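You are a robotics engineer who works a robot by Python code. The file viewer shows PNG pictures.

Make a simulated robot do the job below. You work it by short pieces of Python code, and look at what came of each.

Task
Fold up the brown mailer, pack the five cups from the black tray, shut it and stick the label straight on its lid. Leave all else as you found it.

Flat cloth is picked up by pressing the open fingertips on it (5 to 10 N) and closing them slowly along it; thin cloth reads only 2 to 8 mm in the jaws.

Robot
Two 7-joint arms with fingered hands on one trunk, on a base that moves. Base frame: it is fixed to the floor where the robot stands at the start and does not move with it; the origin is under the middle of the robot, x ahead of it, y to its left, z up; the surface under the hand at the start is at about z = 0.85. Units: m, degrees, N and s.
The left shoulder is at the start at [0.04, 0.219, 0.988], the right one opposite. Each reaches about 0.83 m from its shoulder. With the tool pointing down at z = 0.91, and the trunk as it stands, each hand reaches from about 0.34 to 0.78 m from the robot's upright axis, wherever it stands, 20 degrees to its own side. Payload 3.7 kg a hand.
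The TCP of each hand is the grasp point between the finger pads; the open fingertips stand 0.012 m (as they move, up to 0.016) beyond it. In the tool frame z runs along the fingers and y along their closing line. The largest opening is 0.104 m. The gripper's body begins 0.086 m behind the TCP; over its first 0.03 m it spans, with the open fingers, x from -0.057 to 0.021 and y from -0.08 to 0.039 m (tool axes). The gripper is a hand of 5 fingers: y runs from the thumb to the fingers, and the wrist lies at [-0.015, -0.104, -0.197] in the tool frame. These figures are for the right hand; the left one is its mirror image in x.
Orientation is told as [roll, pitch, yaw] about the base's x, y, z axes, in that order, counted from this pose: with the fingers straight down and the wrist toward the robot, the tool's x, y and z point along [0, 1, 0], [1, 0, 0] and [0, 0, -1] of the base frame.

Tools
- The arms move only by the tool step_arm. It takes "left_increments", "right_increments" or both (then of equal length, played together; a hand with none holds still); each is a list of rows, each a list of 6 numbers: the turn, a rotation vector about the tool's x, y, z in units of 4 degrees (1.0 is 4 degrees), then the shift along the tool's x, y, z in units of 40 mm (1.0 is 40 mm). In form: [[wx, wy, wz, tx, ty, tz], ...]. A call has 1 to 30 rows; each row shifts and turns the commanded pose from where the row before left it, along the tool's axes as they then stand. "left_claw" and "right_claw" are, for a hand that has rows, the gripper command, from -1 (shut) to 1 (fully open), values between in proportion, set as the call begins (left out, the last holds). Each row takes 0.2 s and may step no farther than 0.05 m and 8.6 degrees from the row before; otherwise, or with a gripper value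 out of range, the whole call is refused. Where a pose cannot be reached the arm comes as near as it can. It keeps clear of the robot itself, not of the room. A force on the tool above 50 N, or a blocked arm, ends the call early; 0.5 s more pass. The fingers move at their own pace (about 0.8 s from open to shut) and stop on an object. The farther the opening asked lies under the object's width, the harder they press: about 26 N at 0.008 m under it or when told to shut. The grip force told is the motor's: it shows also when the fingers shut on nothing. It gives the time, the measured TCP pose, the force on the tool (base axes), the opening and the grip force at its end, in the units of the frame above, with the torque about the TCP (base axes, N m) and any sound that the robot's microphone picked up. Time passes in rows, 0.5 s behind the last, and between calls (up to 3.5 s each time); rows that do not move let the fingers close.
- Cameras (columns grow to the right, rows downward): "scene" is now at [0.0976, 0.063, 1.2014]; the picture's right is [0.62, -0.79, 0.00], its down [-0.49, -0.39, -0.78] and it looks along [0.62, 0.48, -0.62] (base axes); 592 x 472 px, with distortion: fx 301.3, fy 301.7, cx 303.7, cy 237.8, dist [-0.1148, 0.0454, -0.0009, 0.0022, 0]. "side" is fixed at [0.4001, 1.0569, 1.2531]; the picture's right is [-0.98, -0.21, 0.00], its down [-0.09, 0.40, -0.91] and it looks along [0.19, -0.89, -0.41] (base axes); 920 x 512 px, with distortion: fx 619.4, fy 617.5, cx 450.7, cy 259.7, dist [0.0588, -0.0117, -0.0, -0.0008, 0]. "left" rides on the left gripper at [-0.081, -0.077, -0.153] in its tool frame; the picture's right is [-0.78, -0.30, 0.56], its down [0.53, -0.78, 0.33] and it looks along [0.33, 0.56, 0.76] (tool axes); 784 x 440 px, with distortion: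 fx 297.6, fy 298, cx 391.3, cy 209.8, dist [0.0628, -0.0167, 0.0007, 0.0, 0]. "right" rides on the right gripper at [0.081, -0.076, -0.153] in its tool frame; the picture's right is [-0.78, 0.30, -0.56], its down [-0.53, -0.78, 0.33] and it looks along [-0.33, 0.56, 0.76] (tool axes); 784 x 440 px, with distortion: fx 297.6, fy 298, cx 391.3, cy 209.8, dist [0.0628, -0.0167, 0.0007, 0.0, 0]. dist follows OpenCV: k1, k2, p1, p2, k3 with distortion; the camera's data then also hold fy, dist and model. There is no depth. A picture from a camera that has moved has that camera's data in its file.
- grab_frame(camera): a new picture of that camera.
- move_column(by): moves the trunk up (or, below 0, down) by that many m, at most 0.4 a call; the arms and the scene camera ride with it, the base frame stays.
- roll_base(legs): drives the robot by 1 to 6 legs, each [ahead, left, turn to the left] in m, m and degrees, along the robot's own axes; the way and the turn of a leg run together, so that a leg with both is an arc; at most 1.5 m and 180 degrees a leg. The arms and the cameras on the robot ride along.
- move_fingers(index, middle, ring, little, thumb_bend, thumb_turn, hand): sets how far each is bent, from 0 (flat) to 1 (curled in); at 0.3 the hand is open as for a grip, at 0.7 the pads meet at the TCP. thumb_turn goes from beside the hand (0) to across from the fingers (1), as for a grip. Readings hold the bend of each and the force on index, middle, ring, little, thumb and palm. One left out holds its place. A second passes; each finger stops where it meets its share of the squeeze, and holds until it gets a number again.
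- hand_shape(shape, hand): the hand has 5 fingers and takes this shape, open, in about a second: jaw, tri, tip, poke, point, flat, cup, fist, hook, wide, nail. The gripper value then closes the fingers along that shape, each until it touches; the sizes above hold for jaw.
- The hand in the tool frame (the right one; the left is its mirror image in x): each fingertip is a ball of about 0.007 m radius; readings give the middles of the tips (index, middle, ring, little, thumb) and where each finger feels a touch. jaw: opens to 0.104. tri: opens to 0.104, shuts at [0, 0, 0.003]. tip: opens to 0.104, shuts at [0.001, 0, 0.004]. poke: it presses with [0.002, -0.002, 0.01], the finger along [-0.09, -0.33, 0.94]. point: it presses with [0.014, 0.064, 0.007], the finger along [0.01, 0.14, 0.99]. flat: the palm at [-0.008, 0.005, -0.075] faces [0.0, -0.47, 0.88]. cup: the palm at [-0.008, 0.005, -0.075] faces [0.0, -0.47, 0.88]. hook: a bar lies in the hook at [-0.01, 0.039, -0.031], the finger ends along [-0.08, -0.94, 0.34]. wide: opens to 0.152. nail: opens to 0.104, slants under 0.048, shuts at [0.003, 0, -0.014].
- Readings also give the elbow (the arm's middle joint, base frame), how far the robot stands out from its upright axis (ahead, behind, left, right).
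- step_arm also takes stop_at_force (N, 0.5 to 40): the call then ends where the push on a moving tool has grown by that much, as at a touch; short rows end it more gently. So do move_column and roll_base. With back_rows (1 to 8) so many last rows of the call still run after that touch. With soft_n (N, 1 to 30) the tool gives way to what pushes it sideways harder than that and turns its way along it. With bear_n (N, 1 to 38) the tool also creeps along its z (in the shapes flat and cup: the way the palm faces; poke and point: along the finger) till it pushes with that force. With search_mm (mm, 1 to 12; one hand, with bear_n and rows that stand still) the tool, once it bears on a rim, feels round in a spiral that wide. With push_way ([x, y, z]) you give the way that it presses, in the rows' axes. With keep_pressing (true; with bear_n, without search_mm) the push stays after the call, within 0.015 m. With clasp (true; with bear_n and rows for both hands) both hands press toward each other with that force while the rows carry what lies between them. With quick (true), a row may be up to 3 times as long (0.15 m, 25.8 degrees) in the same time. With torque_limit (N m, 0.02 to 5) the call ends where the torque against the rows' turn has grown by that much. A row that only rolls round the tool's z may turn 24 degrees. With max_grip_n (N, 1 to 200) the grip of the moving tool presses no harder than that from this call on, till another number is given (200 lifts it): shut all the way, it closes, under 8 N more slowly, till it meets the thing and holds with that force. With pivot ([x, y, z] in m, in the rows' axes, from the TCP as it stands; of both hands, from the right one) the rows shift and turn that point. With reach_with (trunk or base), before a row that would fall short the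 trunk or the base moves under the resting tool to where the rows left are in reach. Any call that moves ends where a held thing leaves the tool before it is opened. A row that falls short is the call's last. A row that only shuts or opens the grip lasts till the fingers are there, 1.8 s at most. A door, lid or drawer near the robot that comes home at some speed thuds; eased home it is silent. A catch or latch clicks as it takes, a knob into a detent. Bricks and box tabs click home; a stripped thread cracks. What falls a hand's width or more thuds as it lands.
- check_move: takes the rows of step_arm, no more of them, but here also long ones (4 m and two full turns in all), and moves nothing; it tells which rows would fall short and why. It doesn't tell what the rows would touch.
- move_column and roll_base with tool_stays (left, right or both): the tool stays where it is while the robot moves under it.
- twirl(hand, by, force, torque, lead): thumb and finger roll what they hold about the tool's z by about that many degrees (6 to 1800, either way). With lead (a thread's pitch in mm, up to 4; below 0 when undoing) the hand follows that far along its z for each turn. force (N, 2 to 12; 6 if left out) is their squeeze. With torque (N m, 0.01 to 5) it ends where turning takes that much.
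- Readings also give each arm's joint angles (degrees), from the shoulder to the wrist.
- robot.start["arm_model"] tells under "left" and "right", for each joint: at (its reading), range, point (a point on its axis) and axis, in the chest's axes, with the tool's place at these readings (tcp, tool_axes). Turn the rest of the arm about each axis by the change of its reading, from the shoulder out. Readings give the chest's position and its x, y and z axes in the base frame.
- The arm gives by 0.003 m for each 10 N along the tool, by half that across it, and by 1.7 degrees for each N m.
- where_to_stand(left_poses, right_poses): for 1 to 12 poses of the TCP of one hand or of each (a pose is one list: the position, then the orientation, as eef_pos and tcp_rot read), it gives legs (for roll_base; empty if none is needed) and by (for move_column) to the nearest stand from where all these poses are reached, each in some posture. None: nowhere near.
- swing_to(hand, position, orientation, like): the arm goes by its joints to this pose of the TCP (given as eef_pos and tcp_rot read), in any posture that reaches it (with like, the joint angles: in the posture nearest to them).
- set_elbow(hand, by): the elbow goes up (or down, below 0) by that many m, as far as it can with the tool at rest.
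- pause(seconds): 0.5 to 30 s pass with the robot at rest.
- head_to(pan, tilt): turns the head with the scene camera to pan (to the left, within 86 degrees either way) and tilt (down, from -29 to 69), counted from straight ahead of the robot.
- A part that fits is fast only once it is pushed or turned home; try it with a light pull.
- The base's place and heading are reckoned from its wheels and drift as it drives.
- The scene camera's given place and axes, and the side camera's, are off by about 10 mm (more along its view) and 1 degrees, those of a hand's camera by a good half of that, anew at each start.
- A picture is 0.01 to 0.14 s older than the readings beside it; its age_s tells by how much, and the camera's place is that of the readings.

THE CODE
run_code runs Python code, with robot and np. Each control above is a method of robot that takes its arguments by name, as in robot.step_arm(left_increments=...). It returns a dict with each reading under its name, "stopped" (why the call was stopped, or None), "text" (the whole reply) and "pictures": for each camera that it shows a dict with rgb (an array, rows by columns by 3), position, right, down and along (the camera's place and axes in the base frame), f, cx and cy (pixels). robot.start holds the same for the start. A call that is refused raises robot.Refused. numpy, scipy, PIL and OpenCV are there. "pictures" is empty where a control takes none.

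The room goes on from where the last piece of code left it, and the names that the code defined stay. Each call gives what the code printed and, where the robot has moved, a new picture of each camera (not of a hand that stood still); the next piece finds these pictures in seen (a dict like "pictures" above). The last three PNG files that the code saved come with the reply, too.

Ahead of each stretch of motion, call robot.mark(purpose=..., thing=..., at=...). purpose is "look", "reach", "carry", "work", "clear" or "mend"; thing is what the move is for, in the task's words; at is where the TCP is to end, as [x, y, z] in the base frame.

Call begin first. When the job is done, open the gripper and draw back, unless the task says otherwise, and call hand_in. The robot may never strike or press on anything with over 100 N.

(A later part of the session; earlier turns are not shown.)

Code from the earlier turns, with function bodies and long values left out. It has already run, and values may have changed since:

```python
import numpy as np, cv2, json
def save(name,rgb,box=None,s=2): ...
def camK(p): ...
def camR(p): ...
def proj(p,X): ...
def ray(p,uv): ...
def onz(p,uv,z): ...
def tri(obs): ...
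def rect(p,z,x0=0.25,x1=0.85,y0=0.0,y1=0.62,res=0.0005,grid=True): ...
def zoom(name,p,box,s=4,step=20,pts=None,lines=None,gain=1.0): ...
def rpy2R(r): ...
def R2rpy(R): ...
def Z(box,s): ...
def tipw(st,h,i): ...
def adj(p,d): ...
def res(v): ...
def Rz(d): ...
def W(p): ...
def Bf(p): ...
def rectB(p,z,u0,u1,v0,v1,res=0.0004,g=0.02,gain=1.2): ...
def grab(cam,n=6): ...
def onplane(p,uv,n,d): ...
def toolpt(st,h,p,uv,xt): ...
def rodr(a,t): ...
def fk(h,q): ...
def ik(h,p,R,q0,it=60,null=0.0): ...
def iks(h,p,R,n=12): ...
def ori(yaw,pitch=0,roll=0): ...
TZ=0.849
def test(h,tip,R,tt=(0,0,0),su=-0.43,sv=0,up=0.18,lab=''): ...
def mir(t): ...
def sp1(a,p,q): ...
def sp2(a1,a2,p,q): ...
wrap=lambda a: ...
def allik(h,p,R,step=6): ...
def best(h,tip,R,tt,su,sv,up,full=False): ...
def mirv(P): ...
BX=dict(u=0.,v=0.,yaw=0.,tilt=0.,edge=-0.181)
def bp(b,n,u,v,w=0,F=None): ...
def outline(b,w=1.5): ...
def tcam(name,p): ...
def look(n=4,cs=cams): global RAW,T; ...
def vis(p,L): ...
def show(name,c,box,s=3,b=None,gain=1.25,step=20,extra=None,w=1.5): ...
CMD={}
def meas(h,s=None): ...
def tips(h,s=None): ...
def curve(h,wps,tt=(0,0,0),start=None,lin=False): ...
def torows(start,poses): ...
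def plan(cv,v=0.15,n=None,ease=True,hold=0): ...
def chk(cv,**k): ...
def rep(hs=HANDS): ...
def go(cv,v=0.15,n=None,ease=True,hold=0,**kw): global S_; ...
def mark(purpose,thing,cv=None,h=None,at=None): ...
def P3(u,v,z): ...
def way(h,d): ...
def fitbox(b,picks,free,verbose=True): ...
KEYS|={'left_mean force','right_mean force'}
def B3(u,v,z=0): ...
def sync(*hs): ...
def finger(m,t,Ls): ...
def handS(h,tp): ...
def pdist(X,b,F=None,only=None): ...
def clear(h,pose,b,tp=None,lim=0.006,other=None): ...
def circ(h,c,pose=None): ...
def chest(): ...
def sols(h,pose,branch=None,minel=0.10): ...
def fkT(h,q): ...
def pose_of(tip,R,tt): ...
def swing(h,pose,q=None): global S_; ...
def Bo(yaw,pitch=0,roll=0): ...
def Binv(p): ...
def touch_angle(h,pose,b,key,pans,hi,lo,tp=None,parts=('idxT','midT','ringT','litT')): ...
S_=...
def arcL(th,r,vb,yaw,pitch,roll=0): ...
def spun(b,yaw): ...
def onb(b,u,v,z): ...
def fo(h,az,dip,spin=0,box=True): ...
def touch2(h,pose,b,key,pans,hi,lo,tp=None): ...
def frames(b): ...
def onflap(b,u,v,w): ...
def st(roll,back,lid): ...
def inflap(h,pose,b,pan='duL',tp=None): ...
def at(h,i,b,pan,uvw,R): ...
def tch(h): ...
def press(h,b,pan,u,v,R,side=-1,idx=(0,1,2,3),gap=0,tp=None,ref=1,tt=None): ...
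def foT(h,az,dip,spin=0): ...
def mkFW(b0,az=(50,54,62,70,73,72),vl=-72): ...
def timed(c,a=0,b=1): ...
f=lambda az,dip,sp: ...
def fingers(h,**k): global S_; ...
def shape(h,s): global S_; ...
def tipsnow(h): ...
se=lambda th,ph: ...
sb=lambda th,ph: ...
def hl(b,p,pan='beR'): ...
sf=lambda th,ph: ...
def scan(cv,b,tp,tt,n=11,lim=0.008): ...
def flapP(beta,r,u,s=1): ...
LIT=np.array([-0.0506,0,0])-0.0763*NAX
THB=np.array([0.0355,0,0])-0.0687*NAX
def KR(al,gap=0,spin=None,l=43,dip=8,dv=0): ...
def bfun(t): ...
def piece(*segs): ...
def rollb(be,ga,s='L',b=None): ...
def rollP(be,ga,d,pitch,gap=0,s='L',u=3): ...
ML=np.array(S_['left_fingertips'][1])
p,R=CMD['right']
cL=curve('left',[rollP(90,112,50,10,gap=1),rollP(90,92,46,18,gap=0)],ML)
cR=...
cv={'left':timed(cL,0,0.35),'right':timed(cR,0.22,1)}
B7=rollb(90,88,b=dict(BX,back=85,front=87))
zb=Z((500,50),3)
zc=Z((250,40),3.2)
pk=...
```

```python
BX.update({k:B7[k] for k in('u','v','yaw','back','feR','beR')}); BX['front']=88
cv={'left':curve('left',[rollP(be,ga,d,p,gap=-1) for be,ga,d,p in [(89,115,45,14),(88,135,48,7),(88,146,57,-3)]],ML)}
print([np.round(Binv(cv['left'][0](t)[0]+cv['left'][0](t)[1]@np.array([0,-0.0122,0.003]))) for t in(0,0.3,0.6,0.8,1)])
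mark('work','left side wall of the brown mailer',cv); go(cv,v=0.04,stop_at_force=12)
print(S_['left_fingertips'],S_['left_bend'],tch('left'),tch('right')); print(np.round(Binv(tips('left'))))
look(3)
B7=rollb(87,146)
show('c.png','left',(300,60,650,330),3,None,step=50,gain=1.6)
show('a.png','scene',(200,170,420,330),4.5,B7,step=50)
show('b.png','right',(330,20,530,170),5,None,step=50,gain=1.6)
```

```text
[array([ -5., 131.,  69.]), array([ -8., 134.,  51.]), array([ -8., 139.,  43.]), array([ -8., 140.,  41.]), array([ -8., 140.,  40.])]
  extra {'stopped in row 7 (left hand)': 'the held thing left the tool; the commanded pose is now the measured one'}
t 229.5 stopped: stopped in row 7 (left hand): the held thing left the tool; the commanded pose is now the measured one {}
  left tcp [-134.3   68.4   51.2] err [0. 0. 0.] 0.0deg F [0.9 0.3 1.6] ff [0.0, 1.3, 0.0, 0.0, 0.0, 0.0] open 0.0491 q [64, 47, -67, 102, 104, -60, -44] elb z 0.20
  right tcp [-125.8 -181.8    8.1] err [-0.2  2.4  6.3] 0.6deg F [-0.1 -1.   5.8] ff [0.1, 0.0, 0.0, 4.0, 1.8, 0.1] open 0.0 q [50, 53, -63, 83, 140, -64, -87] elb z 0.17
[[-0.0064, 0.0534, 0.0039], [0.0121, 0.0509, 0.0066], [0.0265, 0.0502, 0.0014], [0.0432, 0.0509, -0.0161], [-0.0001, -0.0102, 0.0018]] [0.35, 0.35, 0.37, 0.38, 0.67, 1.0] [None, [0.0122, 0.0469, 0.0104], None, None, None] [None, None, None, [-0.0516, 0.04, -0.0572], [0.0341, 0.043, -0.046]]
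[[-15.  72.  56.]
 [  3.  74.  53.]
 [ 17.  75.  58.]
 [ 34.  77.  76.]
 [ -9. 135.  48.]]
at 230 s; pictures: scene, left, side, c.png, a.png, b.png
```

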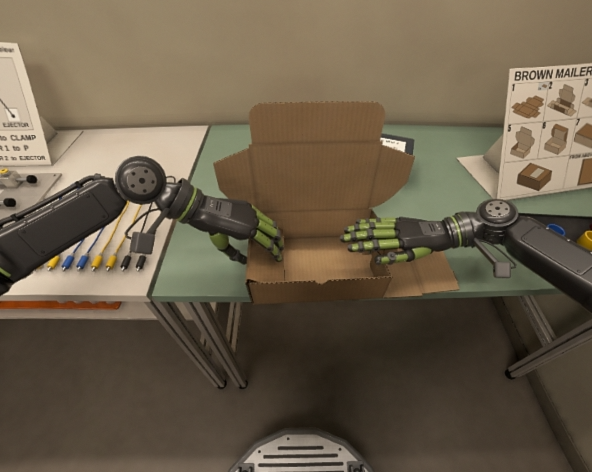

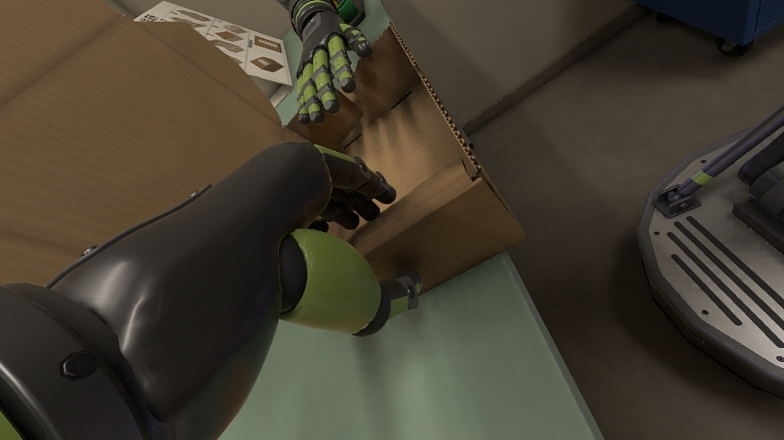

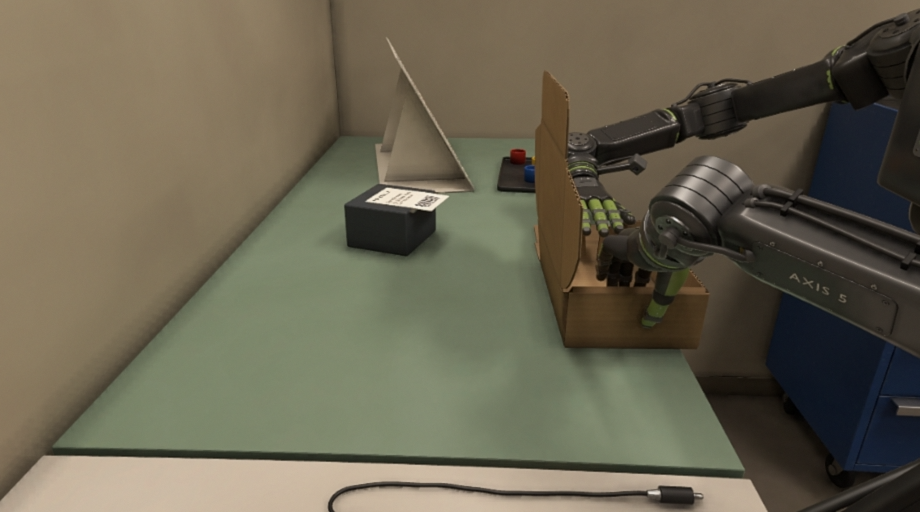

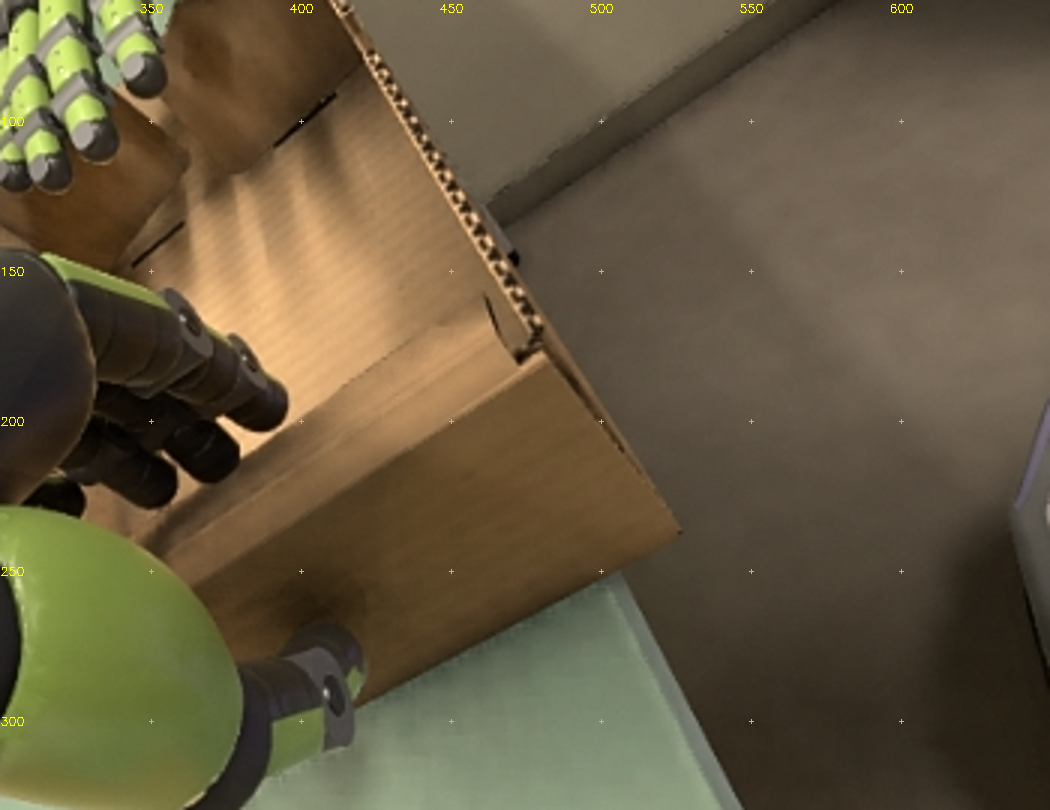

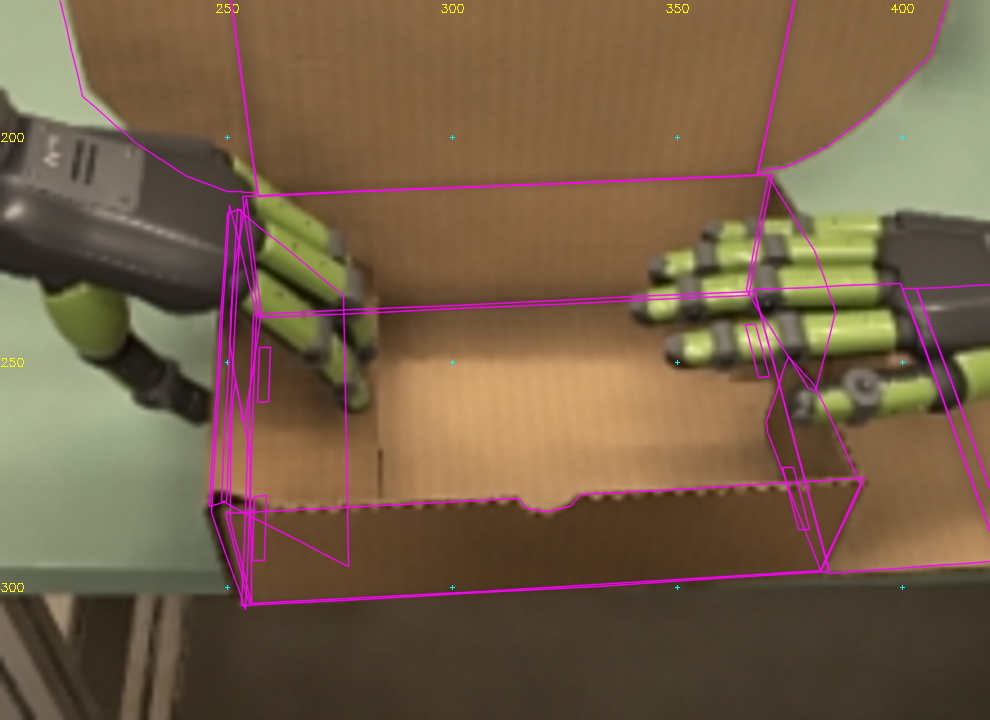

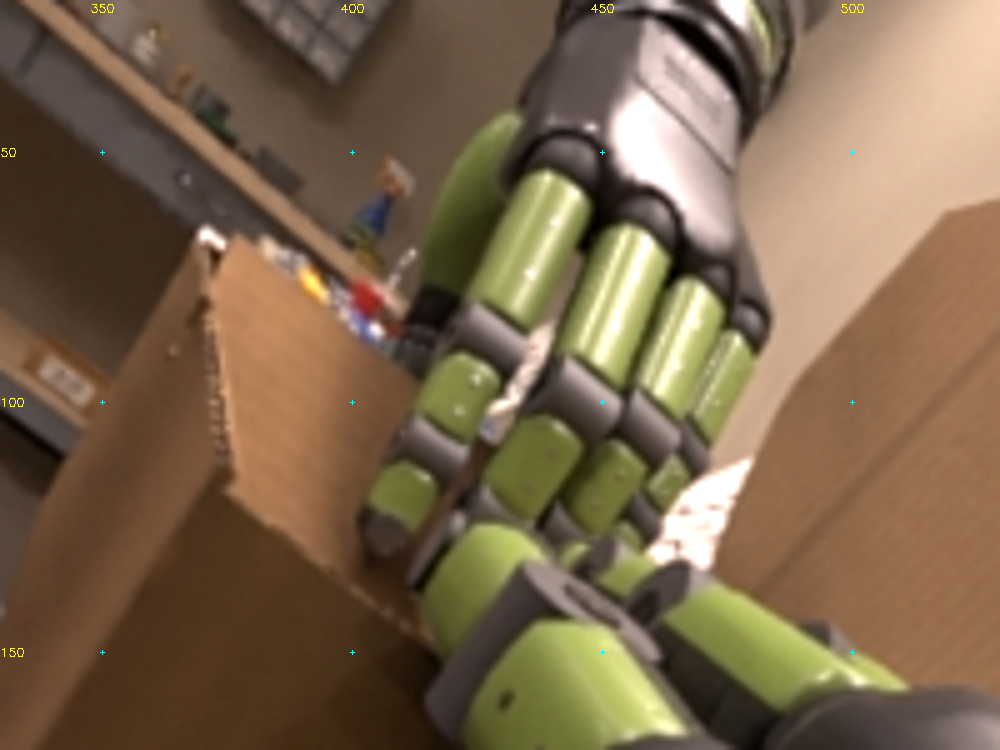

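```python
TH=np.array([0,-0.0115,0.0025])
cv={'left':curve('left',[(B3(-8,133.5,40),Bo(-90,-3))],TH)}
mark('work','left inner wall of the brown mailer',cv); go(cv,v=0.04)
print(np.round(Binv(tips('left'))))
fingers('left',index=0.70,middle=0.70,ring=0.70,little=0.62,thumb_bend=0.69)
print(np.round(Binv(tips('left'))),tch('left'),S_['text'][-600:])
look(3)
B7=rollb(90,180)
show('c.png','left',(300,60,650,330),3,None,step=50,gain=1.6)
show('a.png','scene',(200,170,420,330),4.5,B7,step=50)
show('b.png','right',(330,20,530,170),5,None,step=50,gain=1.6)
```

```text
t 231.5 stopped: None {}
  left tcp [-132.2   65.7   41.2] err [ 0.9  0.2 -0.7] 0.2deg F [-0.8 -0.1  1.4] ff [0.1, 1.4, 0.0, 0.0, 0.0, 0.0] open 0.0491 q [70, 41, -72, 101, 94, -67, -34] elb z 0.22
  right tcp [-125.5 -183.5    6.2] err [0.1 0.6 4.4] 0.5deg F [-0.3  0.3  3. ] ff [0.0, 0.0, 0.1, 1.0, 2.5, 0.0] open 0.0 q [50, 53, -63, 82, 140, -64, -87] elb z 0.17
[[-14.  69.  34.]
 [  4.  73.  32.]
 [ 19.  72.  37.]
 [ 35.  73.  54.]
 [ -7. 132.  40.]]
t 232.8 stopped: None {}
  left tcp [-133.1   66.4   41.6] err [ 0.   1.  -0.3] 0.4deg F [0.3 1.3 0. ] ff [0.7, 0.0, 1.4, 0.0, 3.9, 0.1] open 0.0249 q [70, 41, -73, 101, 94, -68, -34] elb z 0.22
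[[-0.0086, 0.0328, 0.0073], [0.0112, 0.0406, 0.0081], [0.0315, 0.0313, 0.0032], [0.0469, 0.0332, -0.0096], [-0.0013, -0.0053, 0.0014]] [0.48, 0.43, 0.51, 0.5, 0.69, 1.0]
[[-17.  91.  32.]
 [  3.  83.  31.]
 [ 23.  92.  37.]
 [ 39.  89.  49.]
 [ -9. 128.  41.]] [[-0.0091, 0.0274, 0.0088], None, [0.0322, 0.0264, 0.0047], None, [-0.0009, -0.0004, 0.0015]] 28, 0.0959, -0.0239], [-0.0104, 0.1068, -0.0193], [-0.0321, 0.0966, -0.0238], [-0.0545, 0.0755, -0.0359], [0.0356, 0.0582, -0.047]]
right_touch: [-, -, -, [-0.0509, 0.0409, -0.0587], [0.0342, 0.044, -0.0472]]
right_joint angles: [49.9, 53.1, -63.2, 82.5, 139.8, -63.9, -87.3]
right_elbow: [0.17, -0.1951, 1.0225]
trunk travel left (down, up): [-0.384, 0.088]
robot x, y, heading: [-0.1017, 0.2283, 9.3]
stands out: [0.517, 0.354, 0.487, 0.535]
chest position: [-0.1016, 0.2282, 1.1475]
chest axes: [[0.987, 0.1609, -0.002], [-0.1609, 0.987, 0.0002], [0.002, 0.0001, 1.0]]
head pan, tilt: [-0.1, 50.1]
at 233 s; pictures: scene, left, side, c.png, a.png, b.png
```

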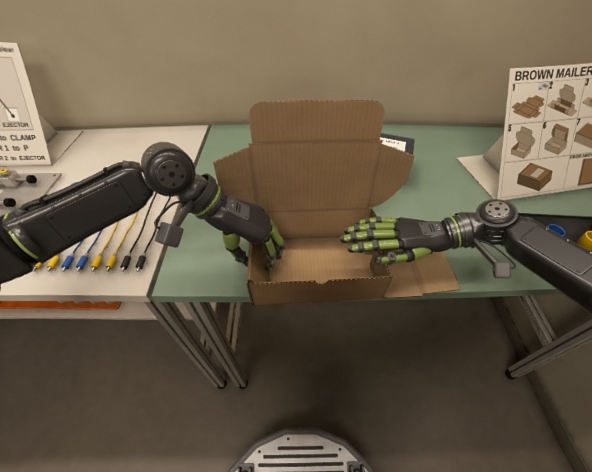

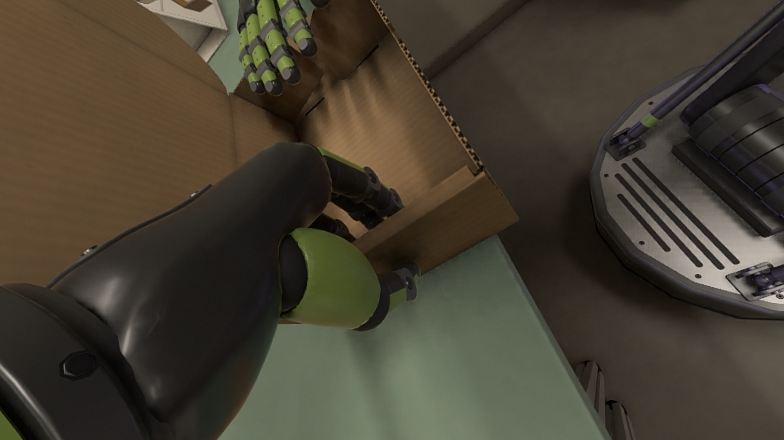

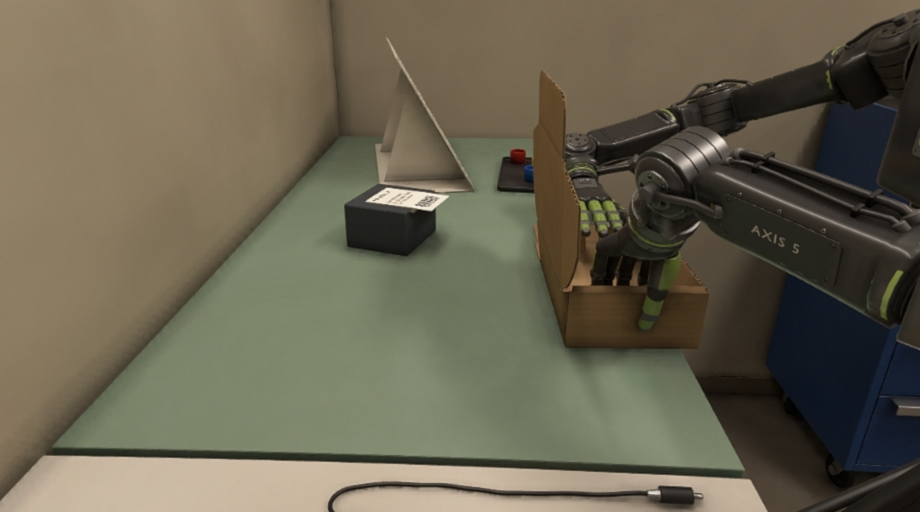

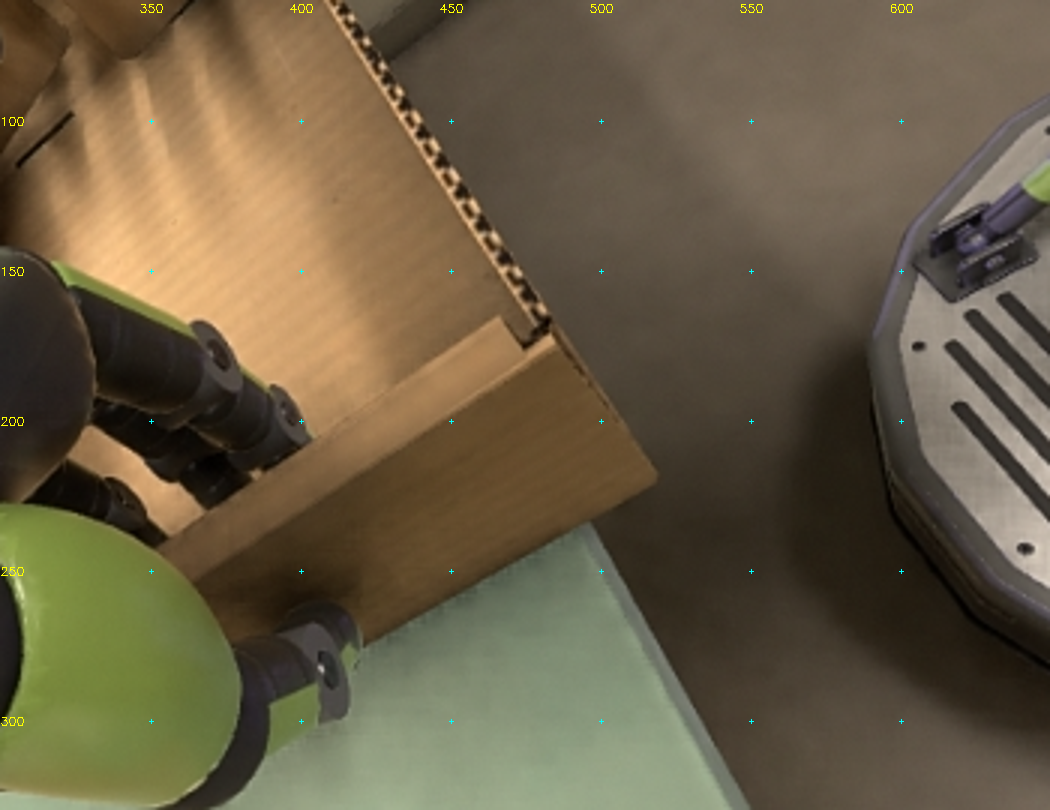

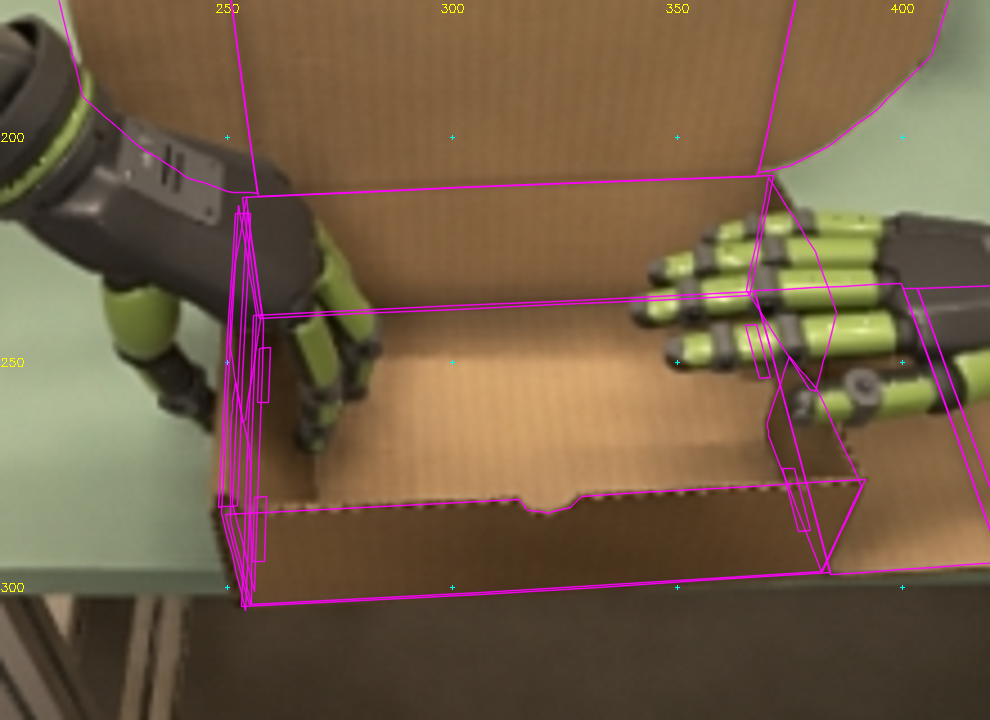

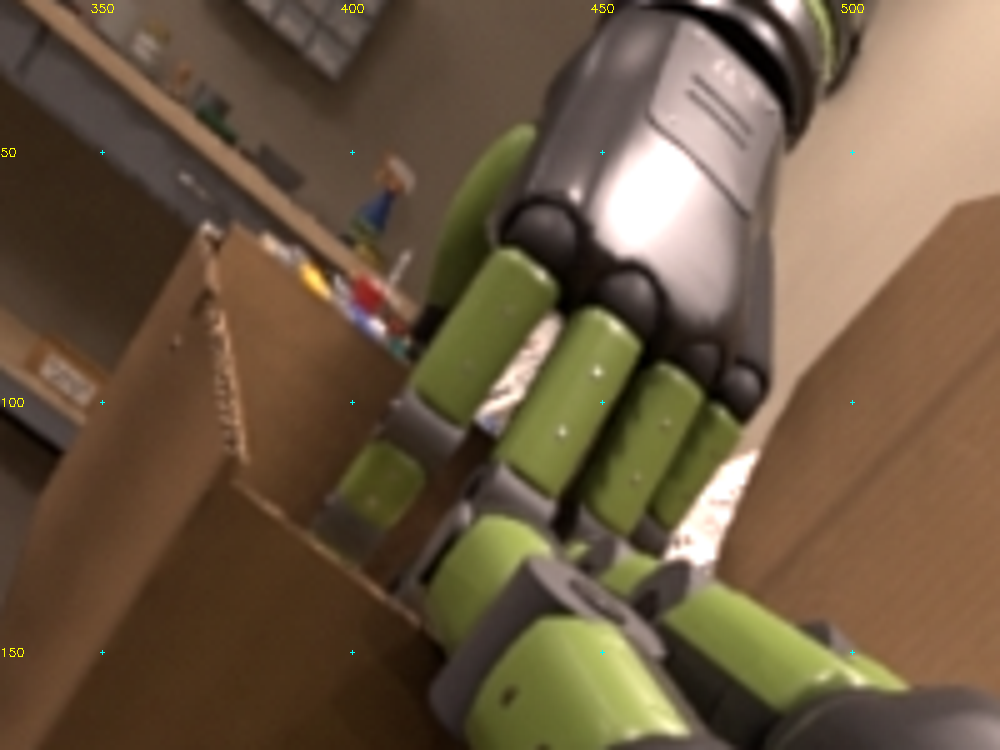

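```python
S_=robot.pause(seconds=1.5); rep(); print(S_['text'][:400]); print(S_['left_fingertips'],S_['left_bend'],np.round(Binv(tips('left'))),tch('left'),S_['left_grip force'] if 'left_grip force' in S_ else list(S_))
look(3)
B7=rollb(90,180)
show('c.png','left',(300,60,650,330),3,None,step=50,gain=1.6)
show('a.png','scene',(220,190,340,320),7,None,step=20,gain=1.6)
```

```text
t 234.3 stopped: None {}
  left tcp [-133.    66.4   42.1] err [0.1 1.  0.2] 0.4deg F [-0.2  1.8 -0.3] ff [0.5, 0.1, 1.2, 0.0, 3.5, 0.1] open 0.0243 q [70, 41, -73, 101, 94, -68, -34] elb z 0.22
  right tcp [-124.6 -183.1    7.9] err [1.  1.1 6.1] 0.7deg F [-0.9 -1.2  5.5] ff [0.0, 0.1, 0.0, 3.2, 2.0, 0.1] open 0.0 q [50, 53, -63, 83, 140, -64, -88] elb z 0.17
clock: 234.3
left_eef_pos: [0.321, 0.3877, 0.8911]
left_tcp_rot: [-0.2, 3.2, -78.4]
left_ft_force: [-0.5, 1.7, -0.3]
left_mean force: [-0.67, 1.11, -0.12]
left_ft_torque: [-0.01, 0.02, -0.03]
left_opening: 0.0243
left_grip_force: 2.8
left_shape: fingers
left_bend: [0.48, 0.43, 0.51, 0.5, 0.69, 1.0]
left_finger forces: [0.5, 0.1, 1.2, 0.0, 3.5, 0.1]
left_fingertips: [[-0.0086, 0.0332, 0.0062], [0.0
[[-0.0086, 0.0332, 0.0062], [0.0112, 0.0406, 0.0081], [0.0321, 0.03, 0.0027], [0.0469, 0.0332, -0.0096], [-0.002, -0.0052, 0.0012]] [0.48, 0.43, 0.51, 0.5, 0.69, 1.0] [[-17.  90.  34.]
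 [  3.  83.  32.]
 [ 24.  93.  38.]
 [ 39.  89.  50.]
 [-10. 128.  41.]] [[-0.0089, 0.0275, 0.0087], None, [0.0321, 0.0254, 0.0049], None, [-0.0019, 0.001, 0.001]] ['stopped', 'text', 'clock', 'left_eef_pos', 'left_tcp_rot', 'left_ft_force', 'left_mean force', 'left_ft_torque', 'left_opening', 'left_grip_force', 'left_shape', 'left_bend', 'left_finger forces', 'left_fingertips', 'left_touch', 'left_joint angles', 'left_elbow', 'right_eef_pos', 'right_tcp_rot', 'right_ft_force', 'right_mean force', 'right_ft_torque', 'right_opening', 'right_grip_force', 'right_shape', 'right_bend', 'right_finger forces', 'right_fingertips', 'right_touch', 'right_joint angles', 'right_elbow', 'trunk travel left (down, up)', 'robot x, y, heading', 'stands out', 'chest position', 'chest axes', 'head pan, tilt', 'pictures']
at 234 s; pictures: scene, side, c.png, a.png
```

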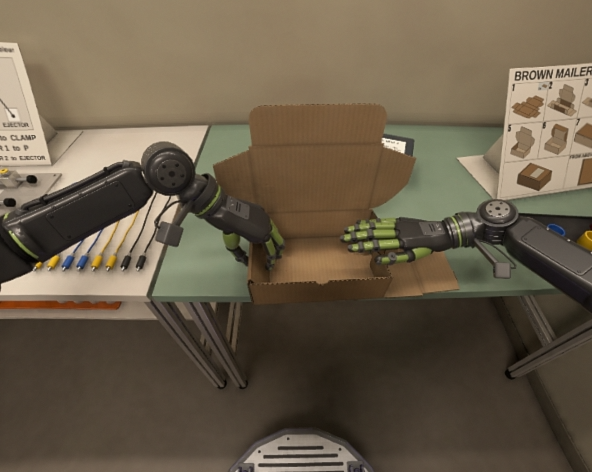

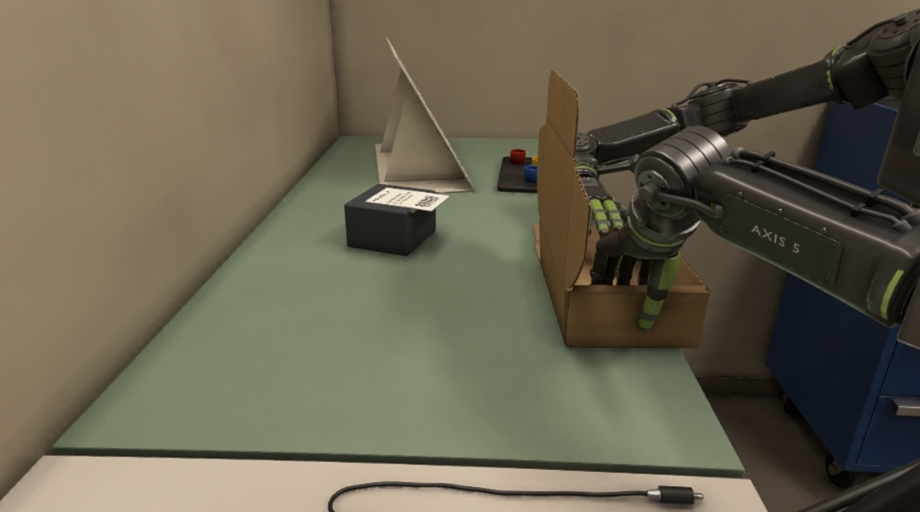

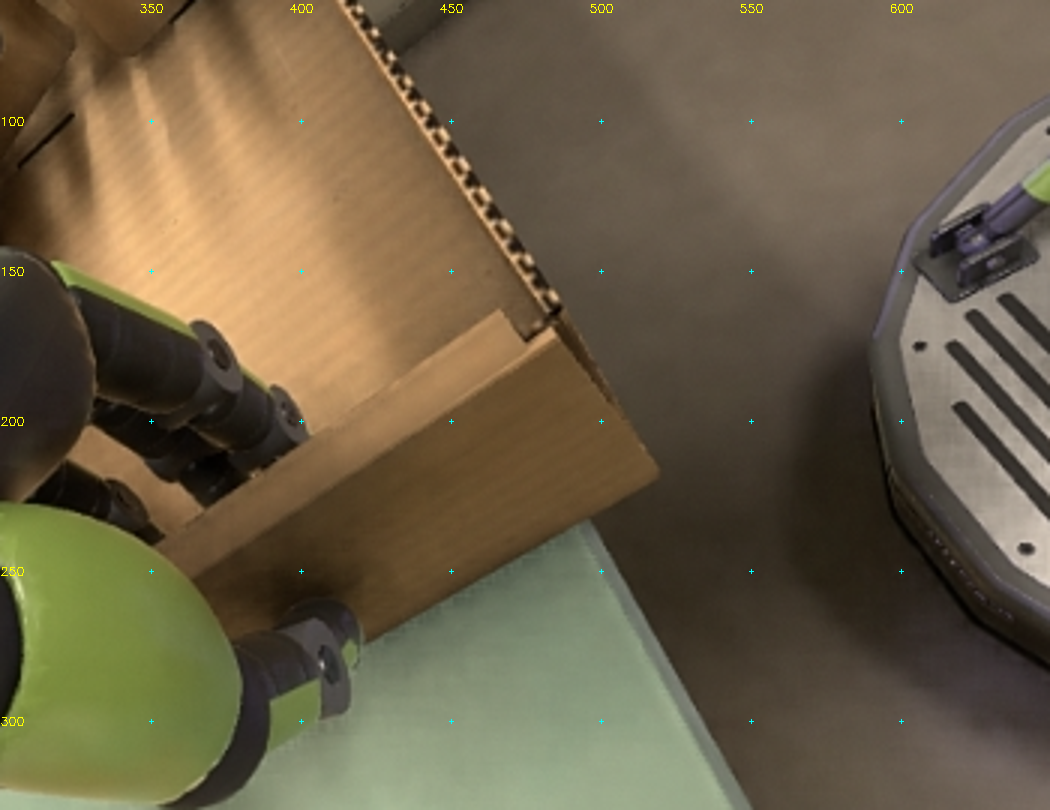

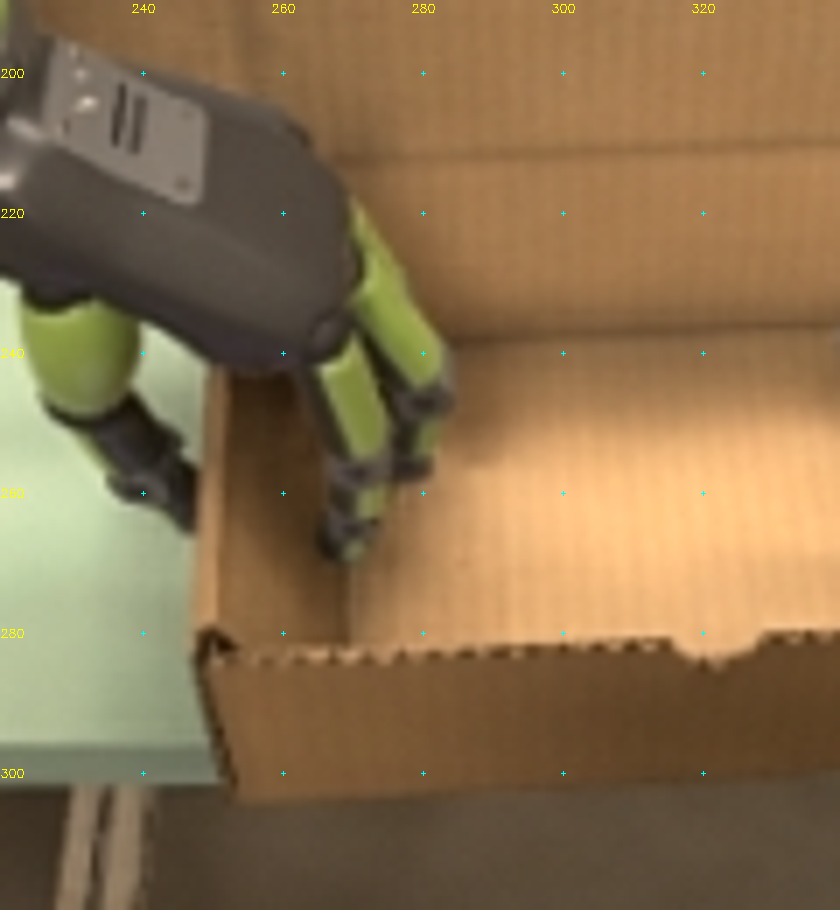

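```python
fingers('left',index=0.72,middle=0.72,ring=0.72)
print(S_['text'][:200]); print(np.round(Binv(tips('left'))),tch('left'),S_['left_grip_force'],{k:v for k,v in S_.items() if k not in KEYS and k!='pictures'})
look(3)
show('c.png','left',(300,60,650,330),3,None,step=50,gain=1.6)
show('a.png','scene',(220,190,340,320),7,None,step=20,gain=1.6)
```

```text
t 235.4 stopped: None {}
  left tcp [-132.6   66.7   41.9] err [0.6 1.3 0. ] 0.4deg F [-1.2  1.6  0.3] ff [0.2, 2.8, 0.7, 0.0, 5.5, 0.0] open 0.0174 q [70, 41, -73, 101, 94, -68, -34] elb z 0.21
[[-0.0061, 0.0241, 0.0056], [0.0119, 0.0225, 0.0065], [0.028, 0.023, 0.0004], [0.0451, 0.0279, -0.0102], [-0.0003, -0.0073, 0.0017]] [0.55, 0.57, 0.58, 0.54, 0.69, 1.0]
clock: 235.4
left_eef_pos: [0.3214, 0.3881, 0.8909]
left_tcp_rot: [-0.1, 3.2, -78.4]
left_ft_force: [-1.4, 1.4, 0.3]
left_mean force: [-0.25, -0.29, 0.01]
left_ft_torque: [0.01, 0.04, -0.08]
left_open
[[-14.  99.  35.]
 [  4. 101.  34.]
 [ 21. 100.  40.]
 [ 38.  94.  50.]
 [ -8. 131.  41.]] [None, [0.012, 0.0181, 0.0069], [0.0282, 0.0161, 0.0035], None, [0.0002, -0.0013, 0.0025]] 4.4 {}
at 235 s; pictures: scene, left, side, c.png, a.png
```

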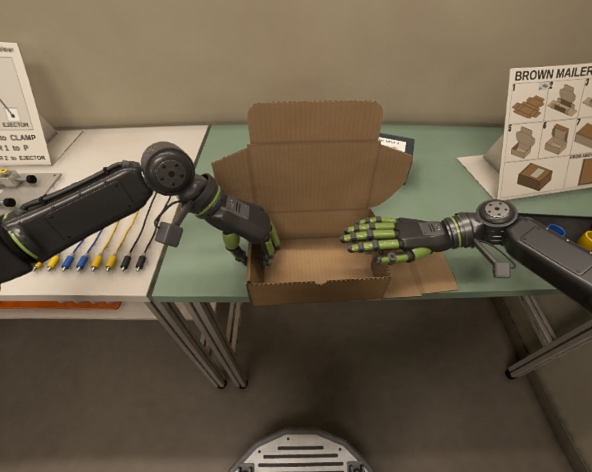

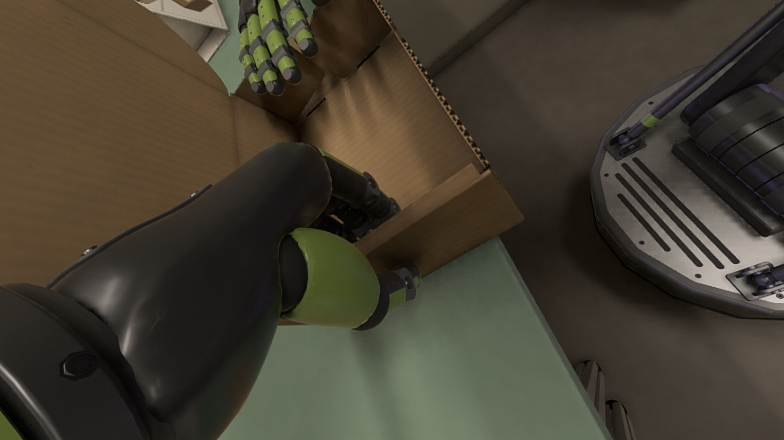

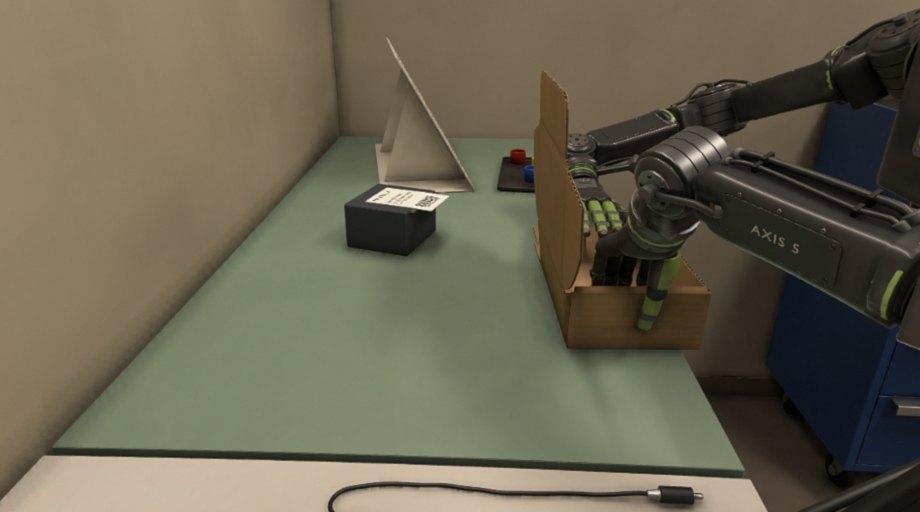

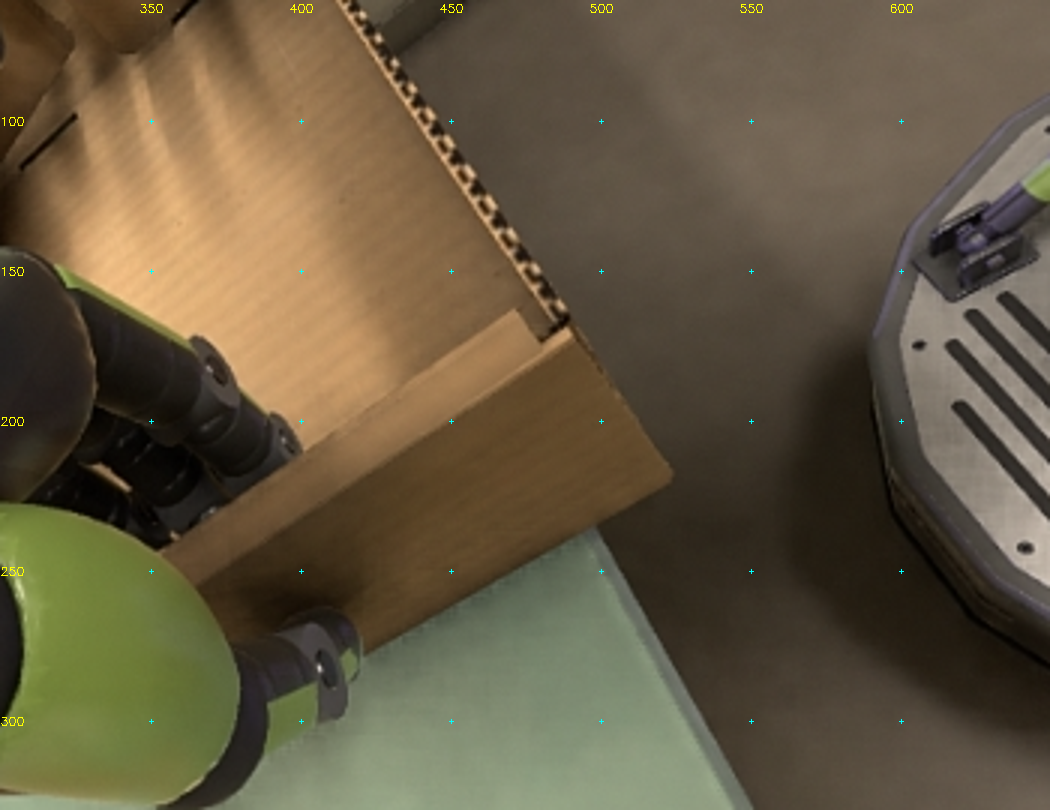

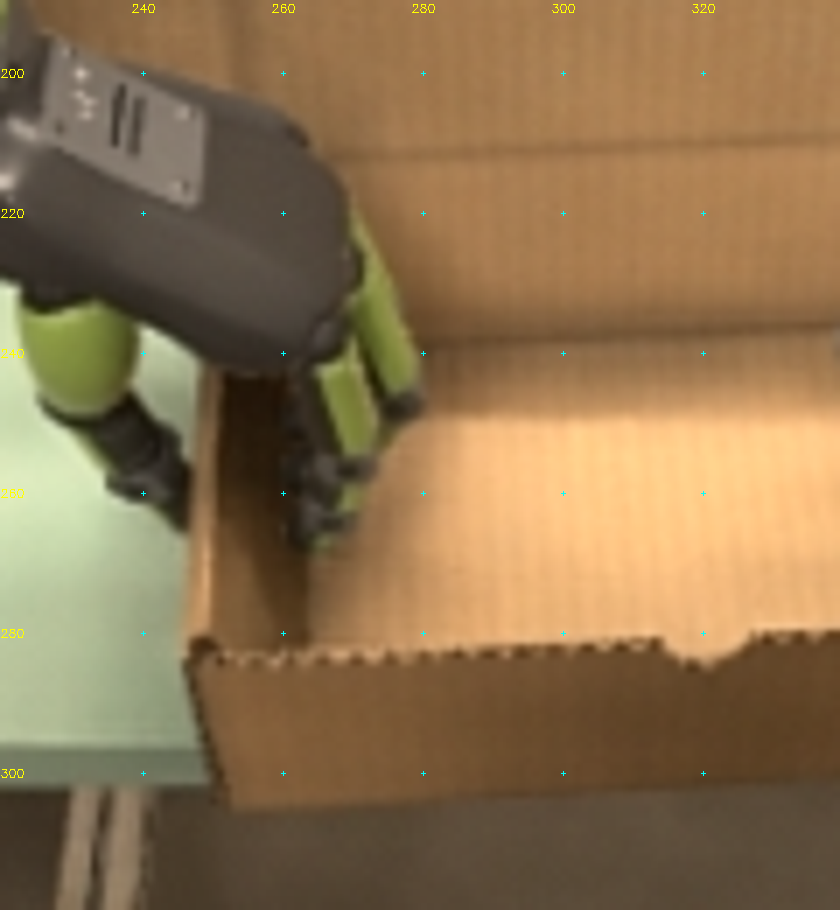

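```python
def info(h):
    print(S_[h+'_fingertips'],S_[h+'_bend'],'grip',S_[h+'_grip_force']); print(np.round(Binv(tips(h))).tolist(),tch(h),{k:v for k,v in S_.items() if k not in KEYS and k!='pictures'})
print(KEYS)
S_=robot.step_arm(left_increments=[[0.]*6]*2,max_grip_n=26); rep(); info('left')
if S_['left_opening']>0.011:
    fingers('left',index=0.74,middle=0.74,ring=0.74); info('left')
look(3)
show('a.png','scene',(220,190,340,320),7,None,step=20,gain=1.6)
```

```text
{"left joints allow a turn about the tool's z of", 'trunk travel left (down, up)', 'left_tcp_rot', 'stands out', 'pictures', "right joints allow a turn about the tool's z of", 'robot x, y, heading', 'right_fingertips', 'clock', 'left_mean force', 'chest axes', 'right_shape', 'right_touch', 'right_bend', 'left_elbow', 'stopped', 'right_elbow', 'left_finger forces', 'right_ft_torque', 'right_ft_force', 'left_opening', 'right_grip_force', 'left_fingertips', 'left_ft_torque', 'right_opening', 'left_eef_pos', 'head pan, tilt', 'right_finger forces', 'left_ft_force', 'left_grip_force', 'right_joint angles', 'chest position', 'text', 'right_mean force', 'left_joint angles', 'left_touch', 'left_shape', 'arm_model', 'left_bend', 'right_eef_pos', 'right_tcp_rot'}
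t 236.4 stopped: None {}
  left tcp [-132.7   66.2   42. ] err [0.5 0.8 0.1] 0.4deg F [ 0.5 -0.3 -1.1] ff [0.1, 2.2, 2.0, 0.0, 4.5, 0.0] open 0.0195 q [70, 41, -73, 101, 94, -68, -34] elb z 0.22
  right tcp [-125.9 -182.3    5.6] err [-0.3  1.9  3.8] 0.5deg F [ 0.2 -0.6  4. ] ff [0.1, 0.0, 0.1, 1.6, 2.1, 0.0] open 0.0 q [50, 53, -63, 82, 140, -64, -87] elb z 0.17
[[-0.0061, 0.0241, 0.0056], [0.0123, 0.019, 0.0044], [0.0263, 0.0171, 0.0001], [0.042, 0.021, -0.0119], [-0.0005, -0.0105, 0.0024]] [0.56, 0.61, 0.63, 0.61, 0.65, 1.0] grip 4.4
[[-14.0, 99.0, 35.0], [5.0, 104.0, 37.0], [19.0, 105.0, 41.0], [34.0, 101.0, 53.0], [-8.0, 133.0, 40.0]] [None, [0.0121, 0.0128, 0.0052], [0.0263, 0.0117, 0.0012], None, [0.0004, -0.0039, 0.0016]] {}
t 238.4 stopped: None {}
  left tcp [-132.5   65.6   42.5] err [0.7 0.2 0.6] 0.4deg F [ 0.7 -0.8 -0.7] ff [6.4, 1.7, 2.1, 0.0, 9.3, 0.0] open 0.0082 q [70, 41, -73, 101, 94, -68, -34] elb z 0.22
[[-0.0054, 0.0079, 0.0023], [0.0101, 0.0092, 0.0014], [0.0281, 0.0069, -0.0032], [0.0431, 0.0203, -0.012], [0.0019, -0.0144, 0.0033]] [0.71, 0.7, 0.71, 0.62, 0.69, 1.0]
[[-0.0054, 0.0079, 0.0023], [0.0101, 0.0092, 0.0014], [0.0281, 0.0069, -0.0032], [0.0431, 0.0203, -0.012], [0.0019, -0.0144, 0.0033]] [0.71, 0.7, 0.71, 0.62, 0.69, 1.0] grip 10.0
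[[-13.0, 114.0, 40.0], [3.0, 113.0, 41.0], [21.0, 115.0, 45.0], [36.0, 101.0, 53.0], [-5.0, 137.0, 40.0]] [[-0.0051, 0.0032, 0.0019], [0.0097, 0.0022, 0.0032], [0.0284, 0.0012, -0.0018], None, [0.0024, -0.0089, 0.0033]] {}
at 238 s; pictures: scene, left, side, a.png
```

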